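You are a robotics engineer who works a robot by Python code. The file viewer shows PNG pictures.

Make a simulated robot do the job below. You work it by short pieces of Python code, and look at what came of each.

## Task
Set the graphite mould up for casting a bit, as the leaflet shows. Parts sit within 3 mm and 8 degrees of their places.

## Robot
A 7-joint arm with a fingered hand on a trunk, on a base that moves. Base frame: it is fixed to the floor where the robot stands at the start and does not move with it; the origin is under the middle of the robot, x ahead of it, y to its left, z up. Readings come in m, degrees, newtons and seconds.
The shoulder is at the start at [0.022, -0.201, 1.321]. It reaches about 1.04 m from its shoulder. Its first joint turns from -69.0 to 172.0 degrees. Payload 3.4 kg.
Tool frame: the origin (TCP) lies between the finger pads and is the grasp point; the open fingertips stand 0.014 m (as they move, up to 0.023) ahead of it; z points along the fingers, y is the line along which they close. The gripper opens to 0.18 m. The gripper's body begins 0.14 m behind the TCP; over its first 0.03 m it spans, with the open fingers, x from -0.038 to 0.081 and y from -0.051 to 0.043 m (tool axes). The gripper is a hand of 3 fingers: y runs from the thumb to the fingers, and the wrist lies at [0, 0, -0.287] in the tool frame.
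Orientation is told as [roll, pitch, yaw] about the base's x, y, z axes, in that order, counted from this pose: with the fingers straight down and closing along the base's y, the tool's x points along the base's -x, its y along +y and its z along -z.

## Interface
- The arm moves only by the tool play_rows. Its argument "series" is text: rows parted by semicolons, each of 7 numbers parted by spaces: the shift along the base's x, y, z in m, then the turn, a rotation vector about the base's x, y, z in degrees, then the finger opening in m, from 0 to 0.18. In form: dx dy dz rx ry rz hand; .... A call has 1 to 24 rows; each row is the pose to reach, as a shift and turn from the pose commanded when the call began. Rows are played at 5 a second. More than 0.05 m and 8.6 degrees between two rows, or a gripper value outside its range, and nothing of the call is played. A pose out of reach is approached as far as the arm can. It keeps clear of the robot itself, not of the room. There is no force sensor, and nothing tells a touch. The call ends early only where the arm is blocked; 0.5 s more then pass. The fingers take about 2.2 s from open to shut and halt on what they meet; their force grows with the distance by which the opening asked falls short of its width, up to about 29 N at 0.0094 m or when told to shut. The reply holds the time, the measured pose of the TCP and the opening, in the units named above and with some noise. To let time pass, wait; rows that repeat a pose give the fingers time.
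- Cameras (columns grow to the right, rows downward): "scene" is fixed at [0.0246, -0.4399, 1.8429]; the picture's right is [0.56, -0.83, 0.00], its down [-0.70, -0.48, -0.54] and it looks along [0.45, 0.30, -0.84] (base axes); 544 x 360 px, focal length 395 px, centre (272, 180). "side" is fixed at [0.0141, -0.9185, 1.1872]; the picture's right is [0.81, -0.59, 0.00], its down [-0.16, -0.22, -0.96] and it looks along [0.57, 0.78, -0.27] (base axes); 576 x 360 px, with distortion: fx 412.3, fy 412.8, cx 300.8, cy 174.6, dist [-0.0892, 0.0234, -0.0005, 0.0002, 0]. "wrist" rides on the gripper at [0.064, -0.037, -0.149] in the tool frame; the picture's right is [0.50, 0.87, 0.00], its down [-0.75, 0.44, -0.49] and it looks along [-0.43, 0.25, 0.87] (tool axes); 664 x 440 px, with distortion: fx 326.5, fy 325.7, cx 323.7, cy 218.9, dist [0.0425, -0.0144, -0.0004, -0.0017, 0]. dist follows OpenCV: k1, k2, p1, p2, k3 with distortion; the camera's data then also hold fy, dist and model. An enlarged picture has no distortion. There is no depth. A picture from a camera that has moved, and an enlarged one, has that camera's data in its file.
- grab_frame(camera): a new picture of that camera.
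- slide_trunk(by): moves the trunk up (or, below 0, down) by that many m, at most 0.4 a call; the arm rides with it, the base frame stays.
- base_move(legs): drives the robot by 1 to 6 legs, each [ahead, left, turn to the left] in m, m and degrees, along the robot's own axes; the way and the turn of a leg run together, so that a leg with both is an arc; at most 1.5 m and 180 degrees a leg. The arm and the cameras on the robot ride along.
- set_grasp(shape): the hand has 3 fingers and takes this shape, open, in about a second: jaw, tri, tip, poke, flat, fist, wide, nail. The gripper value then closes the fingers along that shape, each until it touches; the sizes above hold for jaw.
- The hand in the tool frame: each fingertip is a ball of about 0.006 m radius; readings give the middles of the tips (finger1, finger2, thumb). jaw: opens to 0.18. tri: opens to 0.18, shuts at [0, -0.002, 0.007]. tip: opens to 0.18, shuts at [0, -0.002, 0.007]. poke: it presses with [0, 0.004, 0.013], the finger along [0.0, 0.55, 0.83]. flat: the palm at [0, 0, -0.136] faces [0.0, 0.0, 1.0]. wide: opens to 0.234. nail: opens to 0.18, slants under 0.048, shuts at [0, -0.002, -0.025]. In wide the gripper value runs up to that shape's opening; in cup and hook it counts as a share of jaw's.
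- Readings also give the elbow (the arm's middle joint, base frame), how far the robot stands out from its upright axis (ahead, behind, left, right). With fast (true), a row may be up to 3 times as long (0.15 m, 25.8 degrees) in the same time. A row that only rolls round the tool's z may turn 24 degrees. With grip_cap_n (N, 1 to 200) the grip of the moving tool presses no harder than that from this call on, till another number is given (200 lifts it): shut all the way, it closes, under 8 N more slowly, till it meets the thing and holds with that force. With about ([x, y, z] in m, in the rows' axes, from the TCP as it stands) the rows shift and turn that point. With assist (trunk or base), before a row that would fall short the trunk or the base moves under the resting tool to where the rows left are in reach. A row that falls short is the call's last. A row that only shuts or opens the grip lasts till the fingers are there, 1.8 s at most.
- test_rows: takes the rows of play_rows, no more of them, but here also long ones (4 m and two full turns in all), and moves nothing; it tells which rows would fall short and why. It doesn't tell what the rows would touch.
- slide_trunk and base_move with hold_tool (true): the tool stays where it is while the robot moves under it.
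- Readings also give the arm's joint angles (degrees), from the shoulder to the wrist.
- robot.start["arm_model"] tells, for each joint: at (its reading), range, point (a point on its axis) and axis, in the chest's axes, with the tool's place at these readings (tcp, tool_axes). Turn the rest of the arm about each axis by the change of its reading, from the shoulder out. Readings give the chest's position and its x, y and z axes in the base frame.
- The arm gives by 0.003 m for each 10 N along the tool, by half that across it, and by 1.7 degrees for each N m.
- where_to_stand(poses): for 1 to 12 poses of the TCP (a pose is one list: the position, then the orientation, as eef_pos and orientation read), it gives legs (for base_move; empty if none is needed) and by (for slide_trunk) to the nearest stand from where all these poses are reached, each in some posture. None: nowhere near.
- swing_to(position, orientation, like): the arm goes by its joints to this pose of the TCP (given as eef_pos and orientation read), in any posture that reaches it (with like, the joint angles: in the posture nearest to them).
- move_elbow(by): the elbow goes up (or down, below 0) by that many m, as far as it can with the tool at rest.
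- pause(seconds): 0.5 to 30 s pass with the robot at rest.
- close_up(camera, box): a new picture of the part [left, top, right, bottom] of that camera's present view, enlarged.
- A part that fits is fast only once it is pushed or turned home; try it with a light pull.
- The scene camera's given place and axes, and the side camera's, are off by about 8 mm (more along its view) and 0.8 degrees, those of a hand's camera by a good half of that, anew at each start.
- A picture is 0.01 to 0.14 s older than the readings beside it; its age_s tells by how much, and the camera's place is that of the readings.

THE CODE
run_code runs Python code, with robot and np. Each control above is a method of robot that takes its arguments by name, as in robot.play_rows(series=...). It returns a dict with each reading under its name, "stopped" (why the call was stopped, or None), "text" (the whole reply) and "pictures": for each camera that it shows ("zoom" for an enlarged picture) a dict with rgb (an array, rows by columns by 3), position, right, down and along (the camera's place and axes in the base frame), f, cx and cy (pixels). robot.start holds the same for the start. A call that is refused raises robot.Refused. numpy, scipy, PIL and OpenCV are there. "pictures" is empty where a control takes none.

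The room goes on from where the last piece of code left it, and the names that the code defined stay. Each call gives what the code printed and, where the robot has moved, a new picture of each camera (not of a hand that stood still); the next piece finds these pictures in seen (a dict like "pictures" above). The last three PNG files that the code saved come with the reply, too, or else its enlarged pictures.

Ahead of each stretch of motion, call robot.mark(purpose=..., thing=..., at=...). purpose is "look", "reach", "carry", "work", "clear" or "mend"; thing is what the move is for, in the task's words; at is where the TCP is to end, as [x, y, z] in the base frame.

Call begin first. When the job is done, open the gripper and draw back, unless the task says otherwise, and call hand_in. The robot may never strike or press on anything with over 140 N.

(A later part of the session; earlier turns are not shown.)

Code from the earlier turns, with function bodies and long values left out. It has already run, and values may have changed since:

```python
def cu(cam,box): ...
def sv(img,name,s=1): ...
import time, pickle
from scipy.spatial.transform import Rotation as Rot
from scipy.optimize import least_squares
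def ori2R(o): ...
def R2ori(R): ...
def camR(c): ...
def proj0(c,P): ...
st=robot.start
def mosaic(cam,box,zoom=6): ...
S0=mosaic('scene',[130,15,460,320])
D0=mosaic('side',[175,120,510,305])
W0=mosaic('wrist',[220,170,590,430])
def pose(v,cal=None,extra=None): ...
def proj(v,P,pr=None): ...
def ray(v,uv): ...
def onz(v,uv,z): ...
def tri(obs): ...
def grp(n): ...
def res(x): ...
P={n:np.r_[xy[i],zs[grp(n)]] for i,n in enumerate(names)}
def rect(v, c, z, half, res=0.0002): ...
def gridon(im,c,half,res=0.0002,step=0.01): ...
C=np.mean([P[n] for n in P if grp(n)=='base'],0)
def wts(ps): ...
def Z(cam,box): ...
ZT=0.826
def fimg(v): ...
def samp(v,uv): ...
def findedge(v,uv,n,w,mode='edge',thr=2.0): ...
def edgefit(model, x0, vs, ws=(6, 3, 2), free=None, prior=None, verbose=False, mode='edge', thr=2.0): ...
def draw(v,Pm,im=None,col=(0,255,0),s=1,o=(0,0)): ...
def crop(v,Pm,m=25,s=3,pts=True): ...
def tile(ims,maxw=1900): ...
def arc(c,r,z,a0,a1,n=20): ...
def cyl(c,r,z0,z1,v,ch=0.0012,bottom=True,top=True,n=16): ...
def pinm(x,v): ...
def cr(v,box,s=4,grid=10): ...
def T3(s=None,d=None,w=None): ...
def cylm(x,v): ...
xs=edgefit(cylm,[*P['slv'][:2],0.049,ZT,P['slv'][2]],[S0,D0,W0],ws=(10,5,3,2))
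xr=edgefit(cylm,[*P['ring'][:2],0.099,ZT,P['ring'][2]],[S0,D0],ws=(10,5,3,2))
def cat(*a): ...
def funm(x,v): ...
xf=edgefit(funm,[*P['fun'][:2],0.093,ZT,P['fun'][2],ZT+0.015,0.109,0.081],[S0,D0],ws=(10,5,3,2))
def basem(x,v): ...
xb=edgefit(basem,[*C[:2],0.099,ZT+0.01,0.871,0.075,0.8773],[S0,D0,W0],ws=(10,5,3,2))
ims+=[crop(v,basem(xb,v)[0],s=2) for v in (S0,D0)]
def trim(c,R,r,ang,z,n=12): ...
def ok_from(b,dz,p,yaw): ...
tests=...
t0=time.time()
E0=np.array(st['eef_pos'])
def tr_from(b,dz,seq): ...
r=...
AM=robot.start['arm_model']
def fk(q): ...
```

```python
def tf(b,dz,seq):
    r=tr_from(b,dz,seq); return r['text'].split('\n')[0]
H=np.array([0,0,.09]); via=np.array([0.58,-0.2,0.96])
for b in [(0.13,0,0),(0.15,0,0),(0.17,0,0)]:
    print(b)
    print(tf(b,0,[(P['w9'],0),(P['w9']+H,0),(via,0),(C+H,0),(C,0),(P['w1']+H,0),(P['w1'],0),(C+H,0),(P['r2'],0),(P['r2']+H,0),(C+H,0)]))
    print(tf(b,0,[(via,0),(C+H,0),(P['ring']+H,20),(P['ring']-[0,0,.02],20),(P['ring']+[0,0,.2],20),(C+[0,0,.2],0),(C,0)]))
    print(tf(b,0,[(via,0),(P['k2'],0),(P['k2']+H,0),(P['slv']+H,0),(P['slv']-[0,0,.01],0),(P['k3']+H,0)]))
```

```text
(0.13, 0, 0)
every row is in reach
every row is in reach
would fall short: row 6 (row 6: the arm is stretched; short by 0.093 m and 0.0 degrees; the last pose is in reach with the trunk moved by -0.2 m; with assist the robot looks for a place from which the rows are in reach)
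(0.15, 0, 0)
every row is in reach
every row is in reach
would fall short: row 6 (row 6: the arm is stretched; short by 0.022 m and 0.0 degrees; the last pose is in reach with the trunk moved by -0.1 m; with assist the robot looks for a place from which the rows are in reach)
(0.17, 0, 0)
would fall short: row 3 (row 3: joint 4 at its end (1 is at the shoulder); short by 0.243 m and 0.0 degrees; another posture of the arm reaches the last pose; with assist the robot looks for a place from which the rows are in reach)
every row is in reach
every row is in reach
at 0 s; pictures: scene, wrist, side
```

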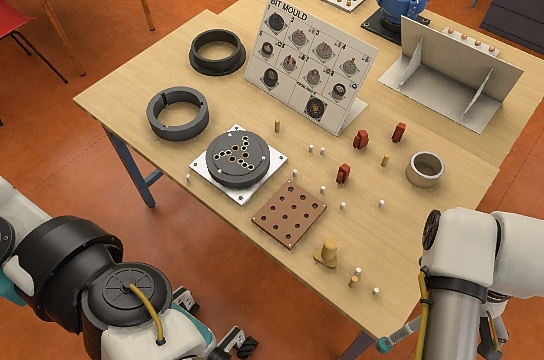

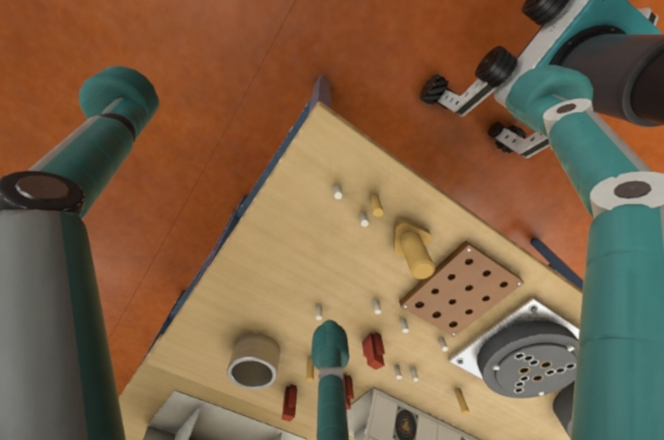

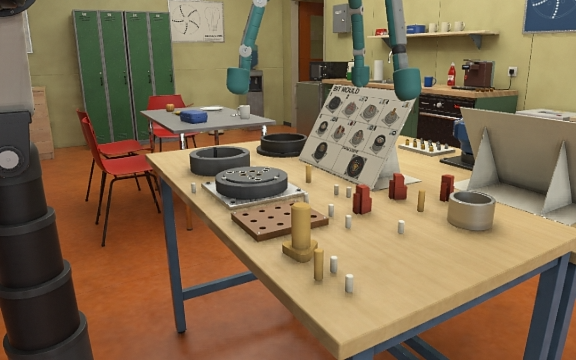

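```python
FD0=mosaic('side',[215,40,435,105]); FW0=[mosaic('wrist',b) for b in ([70,55,175,145],[280,305,390,385],[495,55,605,140])]
sc=sc0=None
robot.mark(purpose='reach',thing='first white plug',at=[0.462,-0.571,1.158])
r=robot.base_move(legs=[[0.15,0,0]]); print(r['text']); print(r['pictures'].keys())
w=robot.grab_frame(camera='wrist')['pictures']['wrist']; print(w['position'],w['right'],w['down'],w['along'])
```

```text
t: 1.7
eef_pos: [0.4658, -0.5711, 1.1579]
orientation: [0.1, 0.0, 0.1]
width: 0.1796
shape: jaw
fingertips: [[0.0834, 0.0481, 0.0069], [-0.0827, 0.0482, 0.0065], [0.0006, -0.0962, 0.0077]]
joint angles: [65.8, 106.9, -49.6, 121.0, 104.5, -100.6, -72.1]
elbow: [0.1034, -0.577, 1.376]
trunk travel left (down, up): [-0.427, 0.116]
robot x, y, heading: [0.1507, 0.0013, 0.4]
stands out: [0.405, 0.261, 0.238, 0.675]
chest position: [0.1551, -0.0083, 1.3199]
chest axes: [[1.0, 0.0018, -0.0097], [-0.0017, 1.0, 0.0064], [0.0097, -0.0064, 0.9999]]
dict_keys([])
[ 0.4009 -0.6079  1.3051] [-0.5021  0.8648  0.0005] [0.754  0.4375 0.4899] [ 0.4235  0.2463 -0.8718]
at 2 s; pictures: scene, wrist, side, 193_zoom.png, 194_zoom.png, 195_zoom.png
```

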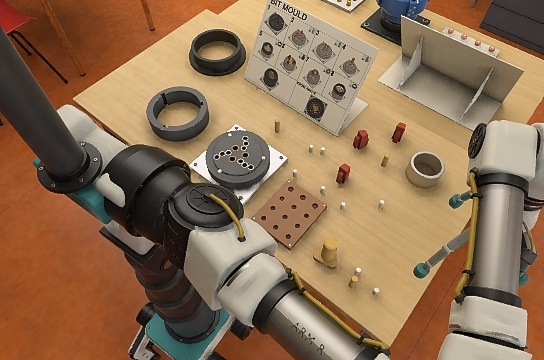

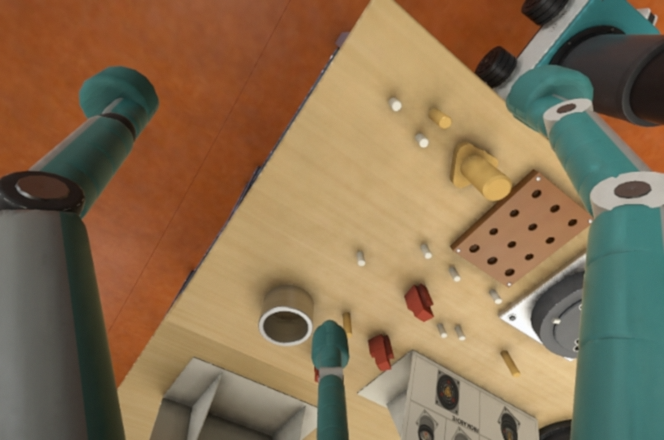

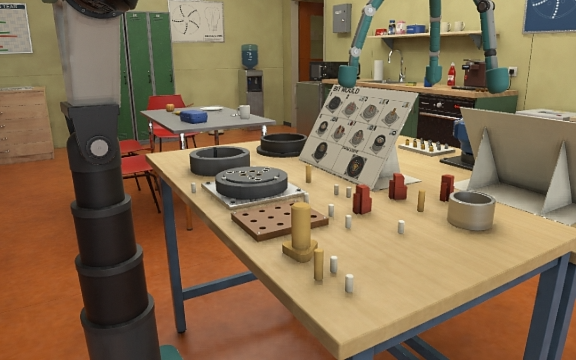

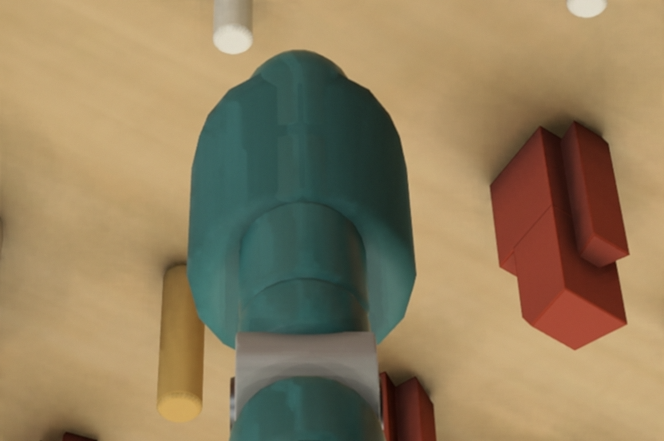

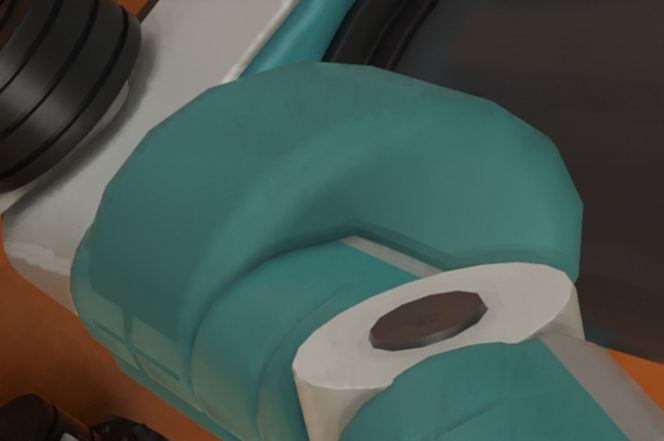

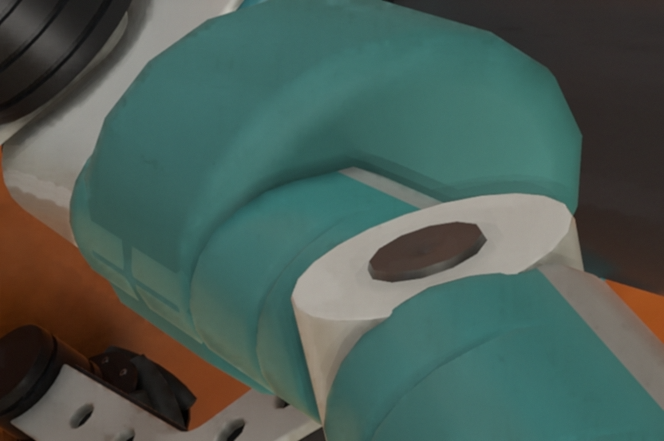

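```python
W1=mosaic('wrist',[250,85,590,400]); FD1=mosaic('side',[330,45,520,105]); FS1=mosaic('scene',[395,180,485,290])
for v in [W0,W1]+FW0: v['sig']=1.3; v.pop('_f',None)
DIM={'w':(0.0064,0.0274),'r':(0.0079,0.0532)}
L={}
for n in P:
    g=grp(n)
    if g in('base','tray') : L[n]=P[n].copy()
    elif g in DIM: L[n]=np.r_[P[n][:2],ZT+DIM[g][1]/2]
for k in('k1','k2','k3'): L.pop(k,None)
RR={'w':0.00875,'y':0.0102}
def lmodel(n,p,v):
    g=grp(n)
    if g=='base': return arc(p,RR['y' if n[0]=='y' else 'w'],p[2],0,2*np.pi*59/60,60),'ridge'
    if g=='tray': return arc(p,0.0091 if n[1]=='A' else 0.0076,p[2],0,2*np.pi*59/60,60),'up'
    r,h=DIM[g]; return cyl(p,r,p[2]-h/2,p[2]+h/2,v,ch=0.002),'edge'
def shiftfit(v,Pm,Tm,mode,ws,c0,thr=2.0,scale=True):
    uv=proj(v,Pm); tg=proj(v,Pm+1e-4*Tm)-uv; tg/=np.linalg.norm(tg,axis=1)[:,None]; n=np.c_[tg[:,1],-tg[:,0]]
    n*=np.sign(((uv-c0)*n).sum(1))[:,None]
    x=np.zeros(3)
    for w in ws:
        cur=uv+x[:2]+x[2]*(uv-c0); e,ok=findedge(v,cur,n,w,mode,thr)
        if ok.sum()<12: return None,0,0
        f=lambda y: np.r_[(((uv+y[:2]+y[2]*(uv-c0))-e)*n).sum(1)[ok],y[2]*(30 if scale else 3000)]
        s=least_squares(f,x,loss='cauchy',f_scale=0.5); x=s.x
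    return c0+x[:2],(abs(s.fun[:-1])<0.8*v.get('ws',1)).sum()/len(uv),x[2]
def measure(v,names=None,ws=(6,3,2),minq=0.7,verbose=False):
    out={}; H,W=v['rgb'].shape[:2]
    for n in (names or L):
        p=L[n]; pr=pose(v)
        if (pr[1]@(p-pr[0]))[2]<0.05: continue
        c0=proj(v,p)[0]
        if not(15<c0[0]<W-15 and 15<c0[1]<H-15): continue
        (Pm,Tm),mode=lmodel(n,p,v); k=v.get('ws',1)
        u,q,sc=shiftfit(v,Pm,Tm,mode,[w*k for w in ws],c0,thr=25 if mode=='ridge' else 1.5)
        if u is not None and q>minq and abs(sc)<0.08: out[n]=u
        if verbose and u is not None: print(n,u-c0,round(q,2),round(sc,3))
    return out
OBS=[]
for v in (S0,D0,W0,W1):
    m=measure(v,verbose=v is W1 or v is S0); OBS.append((v,m)); print(len(m))
```

```text
tA1 [0.2679 0.0544] 1.0 -0.038
tA2 [-0.0322  0.1928] 1.0 -0.041
tA3 [ 0.0982 -0.4506] 1.0 -0.043
tB1 [-0.2448 -0.3905] 1.0 -0.052
tB2 [-0.0576 -0.1687] 1.0 -0.052
tB3 [ 0.3015 -0.263 ] 0.97 -0.038
tC1 [ 0.1639 -0.1365] 1.0 -0.044
tC2 [ 0.3438 -0.1479] 1.0 -0.036
tC3 [0.2987 0.2483] 0.97 -0.047
tD1 [0.1579 0.142 ] 1.0 -0.046
tD2 [ 0.0574 -0.0618] 1.0 -0.039
tD3 [0.0427 0.3432] 0.97 -0.043
a1 [ 0.1048 -0.565 ] 1.0 -0.017
a2 [ 0.0138 -0.0417] 1.0 -0.017
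a3 [-0.1674 -0.4704] 1.0 -0.018
b1 [-0.6651 -0.8091] 1.0 -0.017
b2 [-0.3858 -0.1929] 1.0 -0.018
b3 [0.0922 0.1741] 1.0 -0.019
c1 [ 0.3577 -0.179 ] 1.0 -0.018
c2 [ 0.686  -0.4727] 1.0 -0.018
c3 [ 0.2924 -0.0467] 1.0 -0.018
y1 [-0.241  -0.3586] 1.0 -0.01
y2 [-0.2691 -0.3374] 1.0 -0.011
y3 [-0.296  -0.5912] 1.0 -0.01
w1 [-0.7724  0.5578] 0.89 0.002
w2 [ 0.1506 -0.7115] 0.83 -0.002
w3 [ 0.2363 -0.0981] 0.86 0.002
w4 [ 0.2417 -0.0704] 0.89 0.001
w5 [-0.0128  0.3142] 0.84 0.007
w6 [0.2635 0.2895] 0.81 -0.0
w7 [0.4689 0.3678] 0.72 -0.0
w8 [0.4286 0.6967] 0.8 0.01
w9 [-0.1504  1.3322] 0.86 0.012
r1 [-0.1231  0.3679] 0.98 0.017
r2 [ 0.5394 -0.0899] 0.92 0.004
r3 [0.1759 1.1753] 0.97 0.005
36
33
34
tA1 [-7.8981  0.2332] 0.93 -0.063
tA2 [-7.0821  0.3155] 0.85 -0.061
tA3 [-7.1689  1.5033] 0.87 -0.06
tB1 [-8.2577  1.377 ] 0.88 -0.074
tB2 [-7.9531  1.0412] 0.82 -0.076
tB3 [-8.1283  0.9091] 0.87 -0.072
tC1 [-9.9817  1.0566] 0.87 -0.081
tC2 [-9.4004  0.7748] 0.83 -0.079
tC3 [-9.1529  1.1063] 0.88 -0.078
tD1 [-10.461    0.7286] 0.85 -0.083
tD2 [-10.2718   1.8259] 0.85 -0.084
tD3 [-9.6418  1.2543] 0.88 -0.081
a2 [-7.4567 -1.2999] 0.35 0.001
a3 [-7.3332 -0.7481] 0.47 -0.002
w2 [-5.3677  0.6359] 0.95 -0.007
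w3 [-5.3073 -0.1543] 0.98 -0.005
w4 [-6.801  -0.0637] 0.98 -0.003
w5 [-5.8221 -0.2822] 0.97 -0.007
w6 [-5.8939 -0.2788] 0.73 0.001
w7 [-4.3791 -0.2614] 0.86 -0.001
w8 [-6.9059  1.3252] 0.66 0.001
w9 [-5.5624  0.9037] 0.72 -0.002
r1 [-5.4211 -0.2464] 0.98 -0.007
r2 [-4.5489  0.8454] 0.73 -0.005
r3 [-7.1973  0.7989] 0.72 0.001
18
at 2 s; pictures: 221_zoom.png, 222_zoom.png, 223_zoom.png
```

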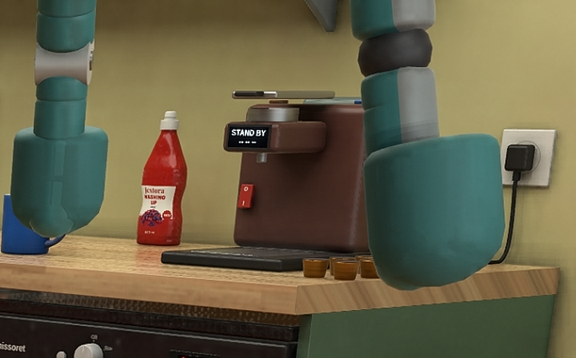

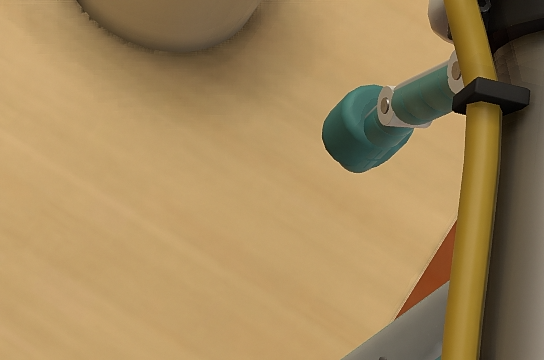

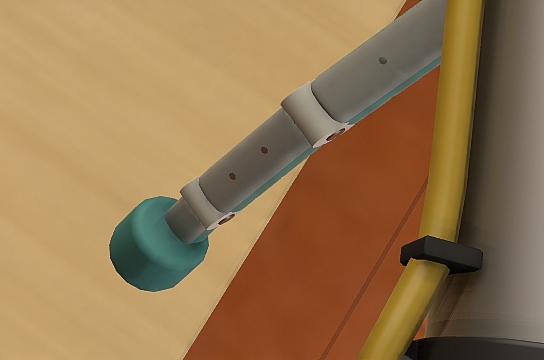

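```python
LOG=[]
CT_p=np.array([0.0641,-0.0370,-0.1478]); _s=0.4908;_c=np.sqrt(1-_s*_s)
CT_R=np.array([[0.5,0.8660,0],[-_c*0.8660,_c*0.5,-_s],[-_s*0.8660,_s*0.5,_c]])
def tool_of(w):
    Rt=camR(w).T@CT_R; U,S_,V=np.linalg.svd(Rt); Rt=U@V
    return w['position']-Rt@CT_p,Rt
def now():
    return tool_of(robot.grab_frame(camera='wrist')['pictures']['wrist'])
def yawR(y): return ori2R([0,0,y])
CMD={'p':None,'R':None,'h':0.18}
CMD['p'],CMD['R']=now(); print(CMD['p'],R2ori(CMD['R']))
def mkpath(p0,R0_,h0,wps,vmax=0.044,acc=0.016,blend=0.03,vend=None,rmax=7.5,n=None):
    # wps: list of (pos,R or None,hand or None); returns rows as (p,R,h)
    pts=[np.array(p0)]+[np.array(w[0],float) for w in wps]
    rv=[np.zeros(3)];hs=[h0]
    for w in wps:
        rv.append(None if w[1] is None else Rot.from_matrix(w[1]@R0_.T).as_rotvec(degrees=True)); hs.append(w[2] if len(w)>2 else None)
    s=np.r_[0,np.cumsum([np.linalg.norm(b-a)+1e-6 for a,b in zip(pts,pts[1:])])]
    N=800; u=np.linspace(0,s[-1],N); ds=u[1]
    X=np.c_[[np.interp(u,s,[p[k] for p in pts]) for k in range(3)]].T
    ki=[i for i in range(len(rv)) if rv[i] is not None]; V=np.c_[[np.interp(u,s[ki],[rv[i][k] for i in ki]) for k in range(3)]].T
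    ki=[i for i in range(len(hs)) if hs[i] is not None]; Hh=np.interp(u,s[ki],[hs[i] for i in ki])
    m=min(int(blend/ds),N-2)
    if m>1:
        def sm(A):
            pad=np.vstack([2*A[0]-A[m:0:-1],A,2*A[-1]-A[-2:-m-2:-1]]); k=np.hanning(2*m+1);k/=k.sum()
            return np.c_[[np.convolve(pad[:,j],k,'valid') for j in range(A.shape[1])]].T
        X=sm(X);V=sm(V)
    dl=np.maximum(np.linalg.norm(np.diff(X,axis=0),axis=1),np.linalg.norm(np.diff(V,axis=0),axis=1)/rmax*vmax)+1e-9
    l=np.r_[0,np.cumsum(dl)]
    d1=np.gradient(X,l,axis=0); cur=np.linalg.norm(np.gradient(d1,l,axis=0),axis=1)
    vv=np.minimum(vmax,np.sqrt(1.5*acc/(cur+1e-6))); vv=np.maximum(vv,0.015) if vmax>0.015 else np.full(N,vmax)
    vv[0]=vv[-1]=0.15*acc
    for i in range(1,N): vv[i]=min(vv[i],np.sqrt(vv[i-1]**2+2*acc*dl[i-1]))
    for i in range(N-2,-1,-1): vv[i]=min(vv[i],np.sqrt(vv[i+1]**2+2*(vend or acc)*dl[i]))
    t=np.r_[0,np.cumsum(dl/((vv[1:]+vv[:-1])/2))]; nr=n or max(1,int(np.ceil(t[-1])))
    tt=np.linspace(0,t[-1],nr+1)[1:]
    return [(np.array([np.interp(q,t,X[:,k]) for k in range(3)]),Rot.from_rotvec([np.interp(q,t,V[:,k]) for k in range(3)],degrees=True).as_matrix()@R0_,float(np.interp(q,t,Hh))) for q in tt]
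def ser(rows):
    return '; '.join('%.5f %.5f %.5f %.3f %.3f %.3f %.4f'%(*(p-CMD['p']),*Rot.from_matrix(R@CMD['R'].T).as_rotvec(degrees=True),h) for p,R,h in rows)
def play(rows,quiet=False,**kw):
    global LAST
    for i in range(0,len(rows),24):
        ch=rows[i:i+24]; r=robot.play_rows(series=ser(ch),**kw); LAST=r
        CMD['p'],CMD['R'],CMD['h']=ch[-1]
        if r['stopped']: print('STOPPED',r['text']); raise RuntimeError('stopped')
    w=robot.grab_frame(camera='wrist')['pictures']['wrist']; p,R=tool_of(w)
    LOG.append((np.array(r['eef_pos']),np.array(r['orientation']),w['position'],camR(w),CMD['p'].copy(),CMD['R'].copy()))
    if not quiet: print('t',r['t'],'rows',len(rows),'tcp',p,'ori',R2ori(R).round(2),'err mm',((p-CMD['p'])*1000).round(1),'w',r['width'],'q',r['joint angles'],'chest z',r['chest position'][2])
    return r
def test(rows):
    idx=np.unique(np.linspace(0,len(rows)-1,min(24,len(rows))).round().astype(int))
    return robot.test_rows(series=ser([rows[i] for i in idx]))['text'].split('\n')[0]
def go(wps,chk=True,cap=None,**kw):
    rows=mkpath(CMD['p'],CMD['R'],CMD['h'],wps,**kw)
    if chk:
        t=test(rows)
        if 'every row' not in t: print(t); raise RuntimeError('reach')
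    return play(rows,**({'grip_cap_n':cap} if cap else {}))
tgt=np.array([0.424,-0.484,0.905])
rows=mkpath(CMD['p'],CMD['R'],0.18,[(tgt+[0,0,0.05],yawR(25),0.045),(tgt,yawR(25),0.04)],vmax=0.032)
print(len(rows),test(rows))
robot.mark(purpose='reach',thing='first white plug',at=[0.424,-0.484,0.855])
r=play(rows); print(r['text']); print(r['pictures'].keys())
```

```text
[ 0.4647 -0.5708  1.1572] [-0.0062  0.064   0.1378]
11 every row is in reach
t 5.1 rows 11 tcp [ 0.4226 -0.4829  0.9065] ori [-0.02 -0.21 25.07] err mm [-1.4  1.1  1.5] w 0.0406 q [51.6, 106.4, -83.5, 137.6, 72.6, -61.7, -78.6] chest z 1.322
t: 5.1
eef_pos: [0.4242, -0.4833, 0.9069]
orientation: [0.0, -0.2, 25.0]
width: 0.0406
shape: jaw
fingertips: [[0.0227, 0.0129, 0.0068], [-0.0224, 0.0128, 0.0066], [-0.0006, -0.026, 0.0072]]
joint angles: [51.6, 106.4, -83.5, 137.6, 72.6, -61.7, -78.6]
elbow: [0.1154, -0.5772, 1.3739]
joints allow a turn about the tool's z of: [250.0, -90.0]
trunk travel left (down, up): [-0.427, 0.116]
robot x, y, heading: [0.1506, 0.0013, 0.4]
stands out: [0.322, 0.262, 0.238, 0.659]
chest position: [0.1545, -0.0075, 1.322]
chest axes: [[1.0, 0.0015, -0.0087], [-0.0014, 1.0, 0.0061], [0.0088, -0.0061, 0.9999]]
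dict_keys([])
at 5 s; pictures: scene, wrist, side
```

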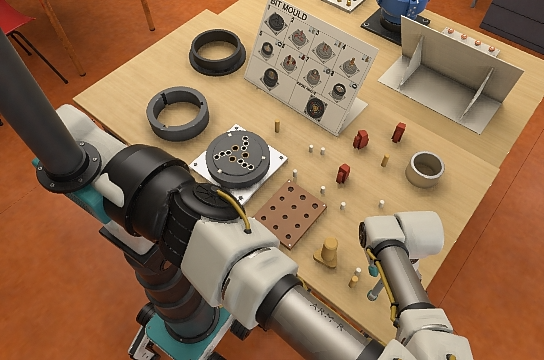

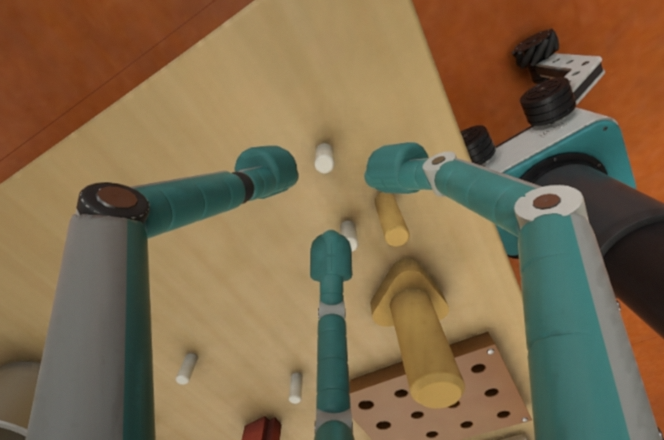

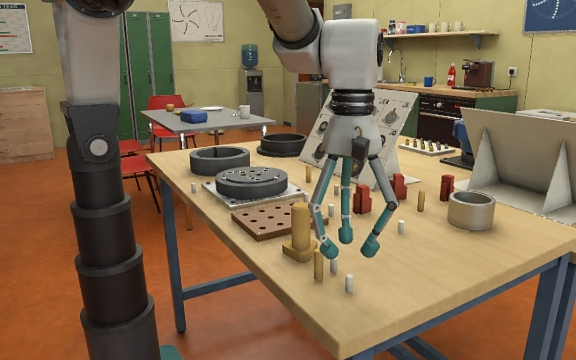

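```python
W2=mosaic('wrist',[160,110,540,440]); W2['sig']=1.6; W2['ws']=1.5
FD2=mosaic('side',[290,170,400,300]); FS2=mosaic('scene',[345,250,440,320])
ST2=LAST
sv(FD2,'a.png',2); sv(W2,'b.png',0.7); sv(FS2,'c.png',2)
```

```text
at 5 s; pictures: a.png, b.png, c.png
```

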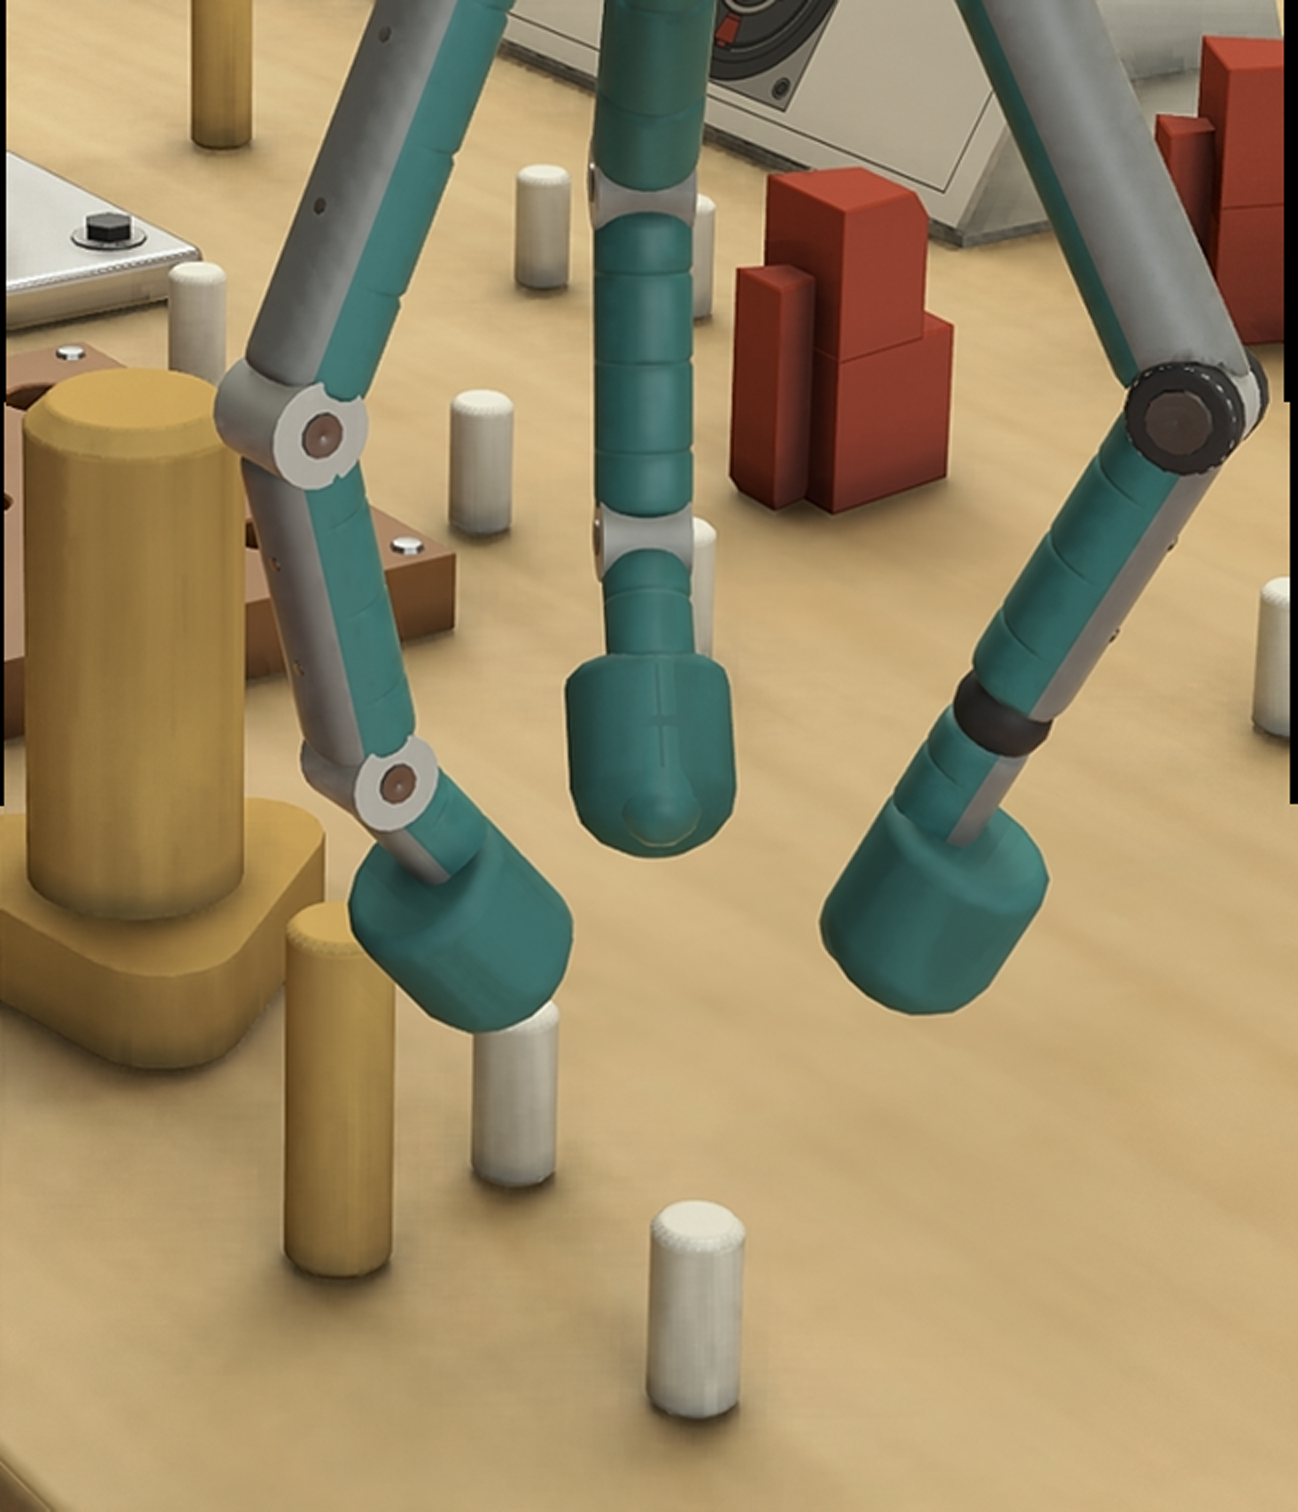

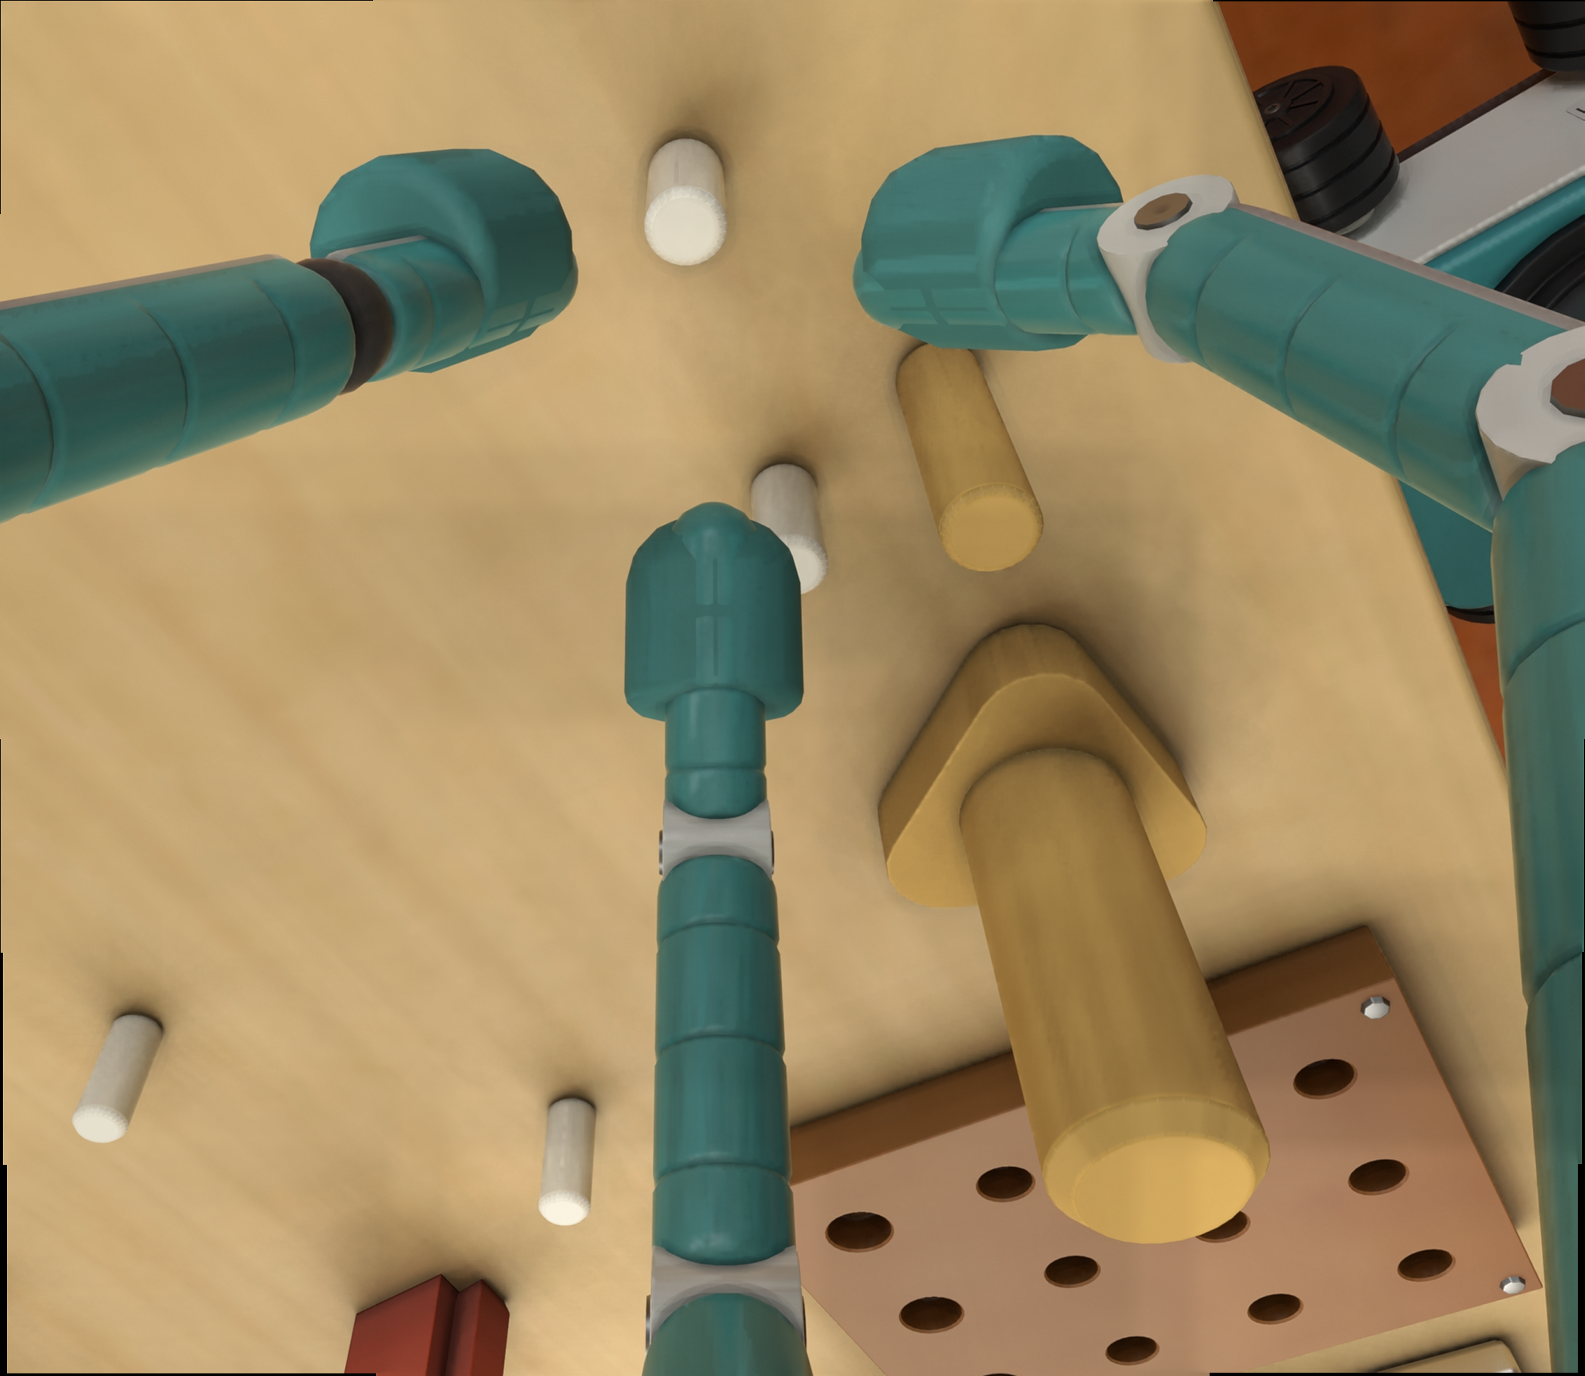

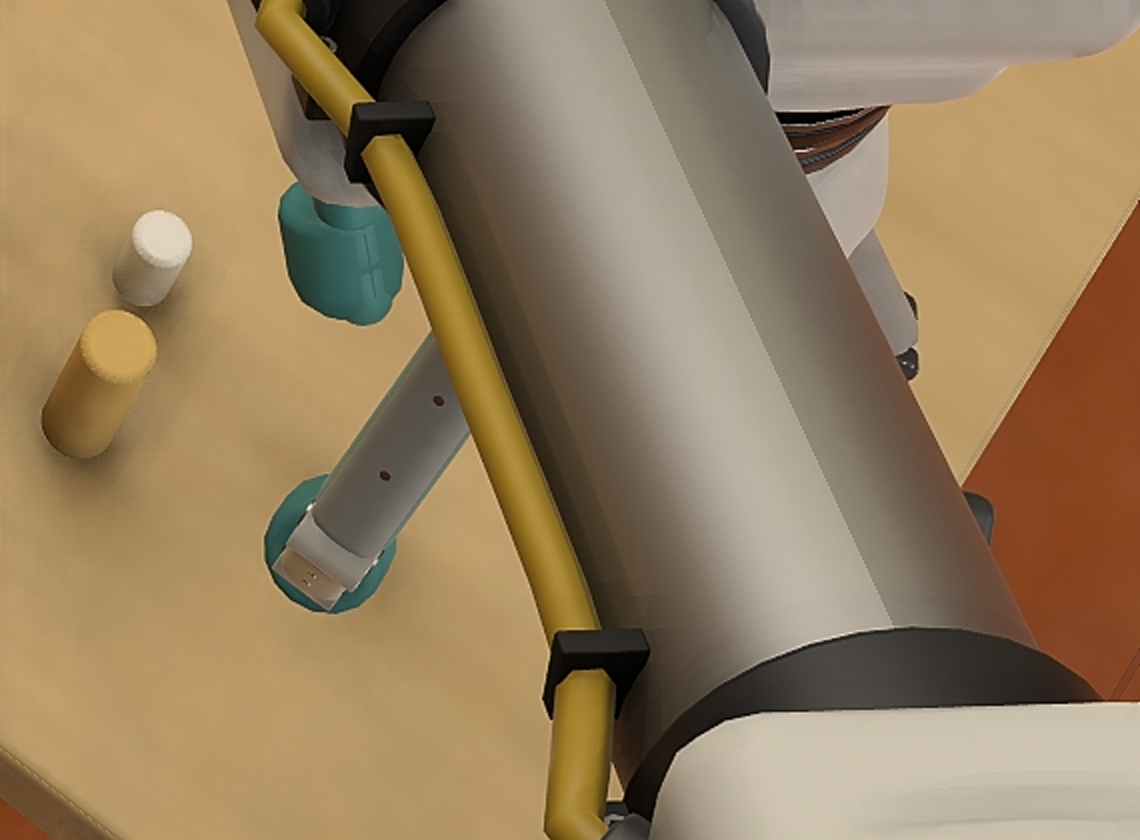

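```python
def prep(v,stand='A'):
    if v['cam']=='wrist': v['tcp'],v['Rt']=tool_of(v)
    v['stand']=stand; return v
for v in [W0]+FW0: prep(v,'0')
for v in (W1,W2): prep(v)
m2=measure(W2,ws=(20,8,3,2),verbose=True)
def ballfit(v,c,a0,a1,rad=0.006,ws=(8,4,2),fixr=True):
    pr=pose(v); d=np.linalg.norm(c-pr[0]); u=(c-pr[0])/d
    e1=pr[1][0]-u*(pr[1][0]@u); e1/=np.linalg.norm(e1); e2=np.cross(u,e1)
    a=np.radians(np.linspace(a0,a1,40))[:,None]
    def mod(x,v):
        return c+x[0]*e1+x[1]*e2+x[2]*(np.cos(a)*e1+np.sin(a)*e2),-np.sin(a)*e1+np.cos(a)*e2
    return mod,e1,e2
tp=W2['tcp']+np.array(ST2['fingertips'])@W2['Rt'].T
ims=[]
for c in tp:
    mod,e1,e2=ballfit(W2,c,0,360); ims.append(crop(W2,mod([0,0,0.006],W2)[0],m=60,s=2))
mod,e1,e2=ballfit(FD2,tp[1],0,360); ims.append(crop(FD2,mod([0,0,0.006],FD2)[0],m=30,s=4))
sv(tile(ims),'a.png')
```

```text
tA2 [ 1.4858 -5.4895] 0.97 -0.012
tA3 [ 0.3965 -5.0497] 0.98 -0.013
tB1 [ 0.6448 -4.7626] 0.98 -0.016
tB2 [ 0.7025 -5.7781] 0.97 -0.013
tB3 [ 0.0459 -6.8857] 1.0 -0.012
tC1 [-0.6733 -6.6481] 0.97 -0.015
tC2 [-4.5315 -2.2566] 0.37 -0.216
tD1 [ -2.1524 -10.3715] 0.92 -0.099
tD2 [ -2.6602 -10.8848] 0.9 -0.097
tD3 [ -2.1817 -12.0016] 0.93 -0.093
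w5 [-32.223  -10.5196] 0.38 -0.02
w6 [ 1.5344 -9.2803] 1.0 0.002
w7 [ 3.38   -8.4913] 1.0 -0.0
w8 [ -0.7733 -13.9578] 0.59 0.004
w9 [  2.484 -14.78 ] 0.84 0.001
r3 [ -0.51   -16.5422] 0.75 -0.007
at 5 s; pictures: a.png
```

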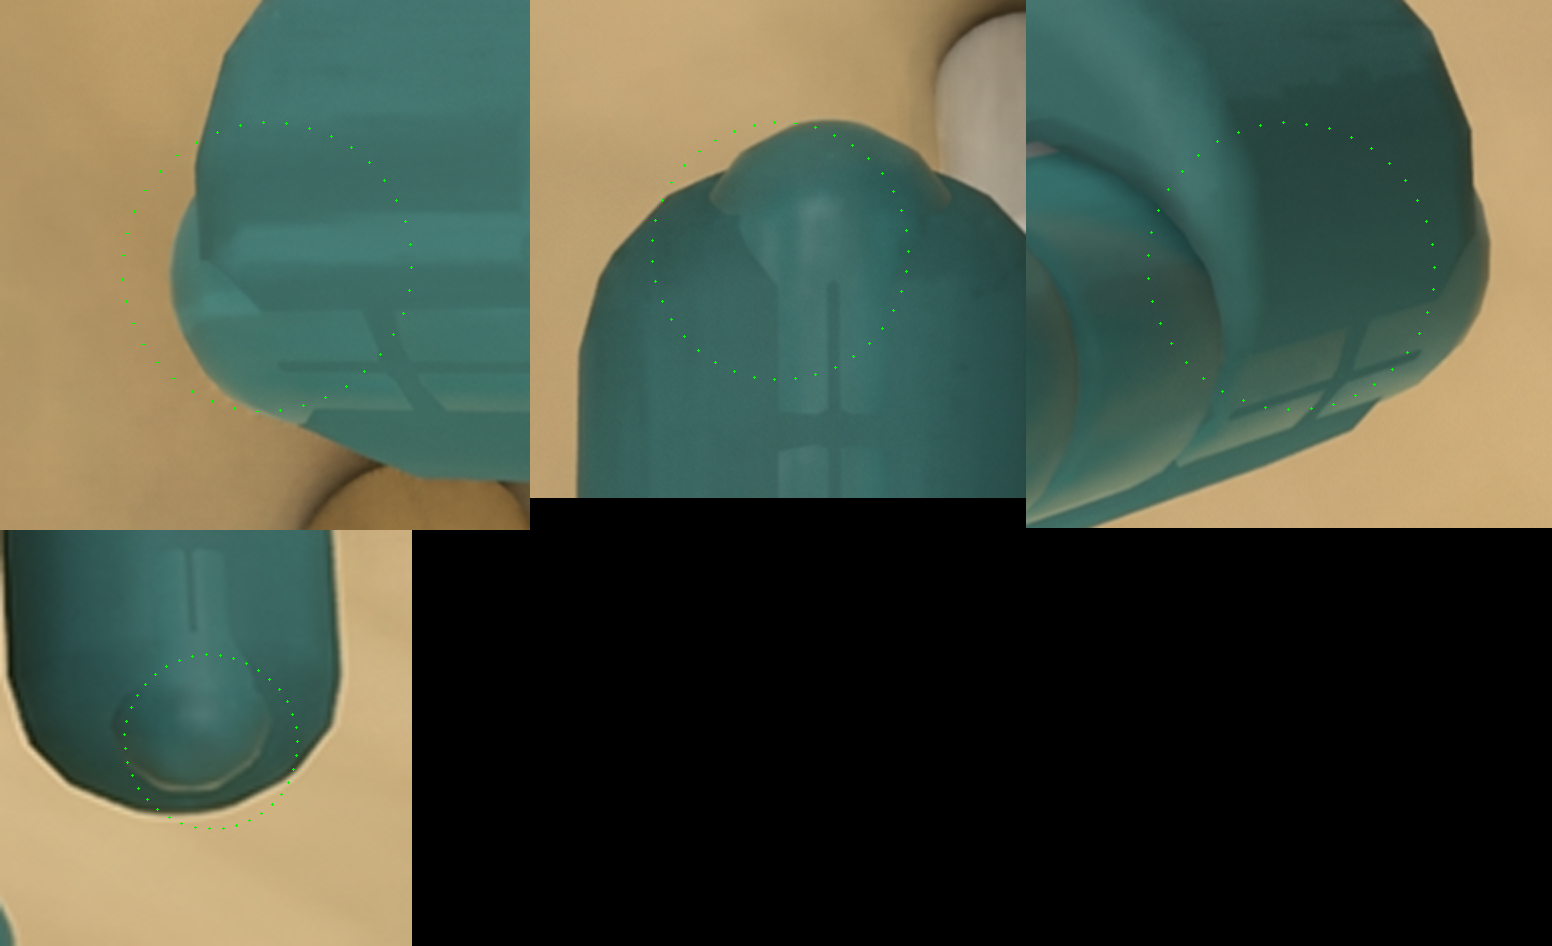

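```python
def ballobs(v,c,a0,a1,ws=(8,4,2),init=(0,0),show=None):
    mod,e1,e2=ballfit(v,c,a0,a1)
    x=edgefit(mod,[*init,0.006],[v],ws=ws,free=[0,1])
    if show is not None:
        show.append(crop(v,ballfit(v,c,0,360)[0](x,v)[0],m=30,s=2 if v['cam']=='wrist' else 4))
    return proj(v,c+x[0]*e1+x[1]*e2)[0],x
BALL=[];ims=[]
ft=np.array(ST2['fingertips'])
for i,(a0,a1) in enumerate([(110,200),(215,325),(-20,65)]):
    u,x=ballobs(W2,tp[i],a0,a1,init=(0.0022,0),show=ims); BALL.append((W2,W2,ft[i],u,3.0)); print(x)
u,x=ballobs(FD2,tp[1],-10,190,init=(-0.0013,-0.0022),ws=(2,1.5),show=ims); BALL.append((FD2,W2,ft[1],u,1.5)); print(x)
ft0=np.array(st['fingertips']); tp0=W0['tcp']+ft0@W0['Rt'].T; tp1=W1['tcp']+ft0@W1['Rt'].T
u,x=ballobs(FW0[1],tp0[1],228,312,init=(0.003,0),show=ims); BALL.append((FW0[1],W0,ft0[1],u,3.0)); print(x)
for v,t in ((FD0,tp0),(FD1,tp1)):
    for c in t: ims.append(crop(v,ballfit(v,c,0,360)[0]([0,0,0.006],v)[0],m=40,s=3))
sv(tile(ims),'a.png')
```

```text
[0.002  0.0004 0.006 ]
[ 0.0023 -0.0001  0.006 ]
[ 0.0023 -0.0005  0.006 ]
[-0.0017 -0.0025  0.006 ]
[0.0017 0.0003 0.006 ]
at 5 s; pictures: a.png
```

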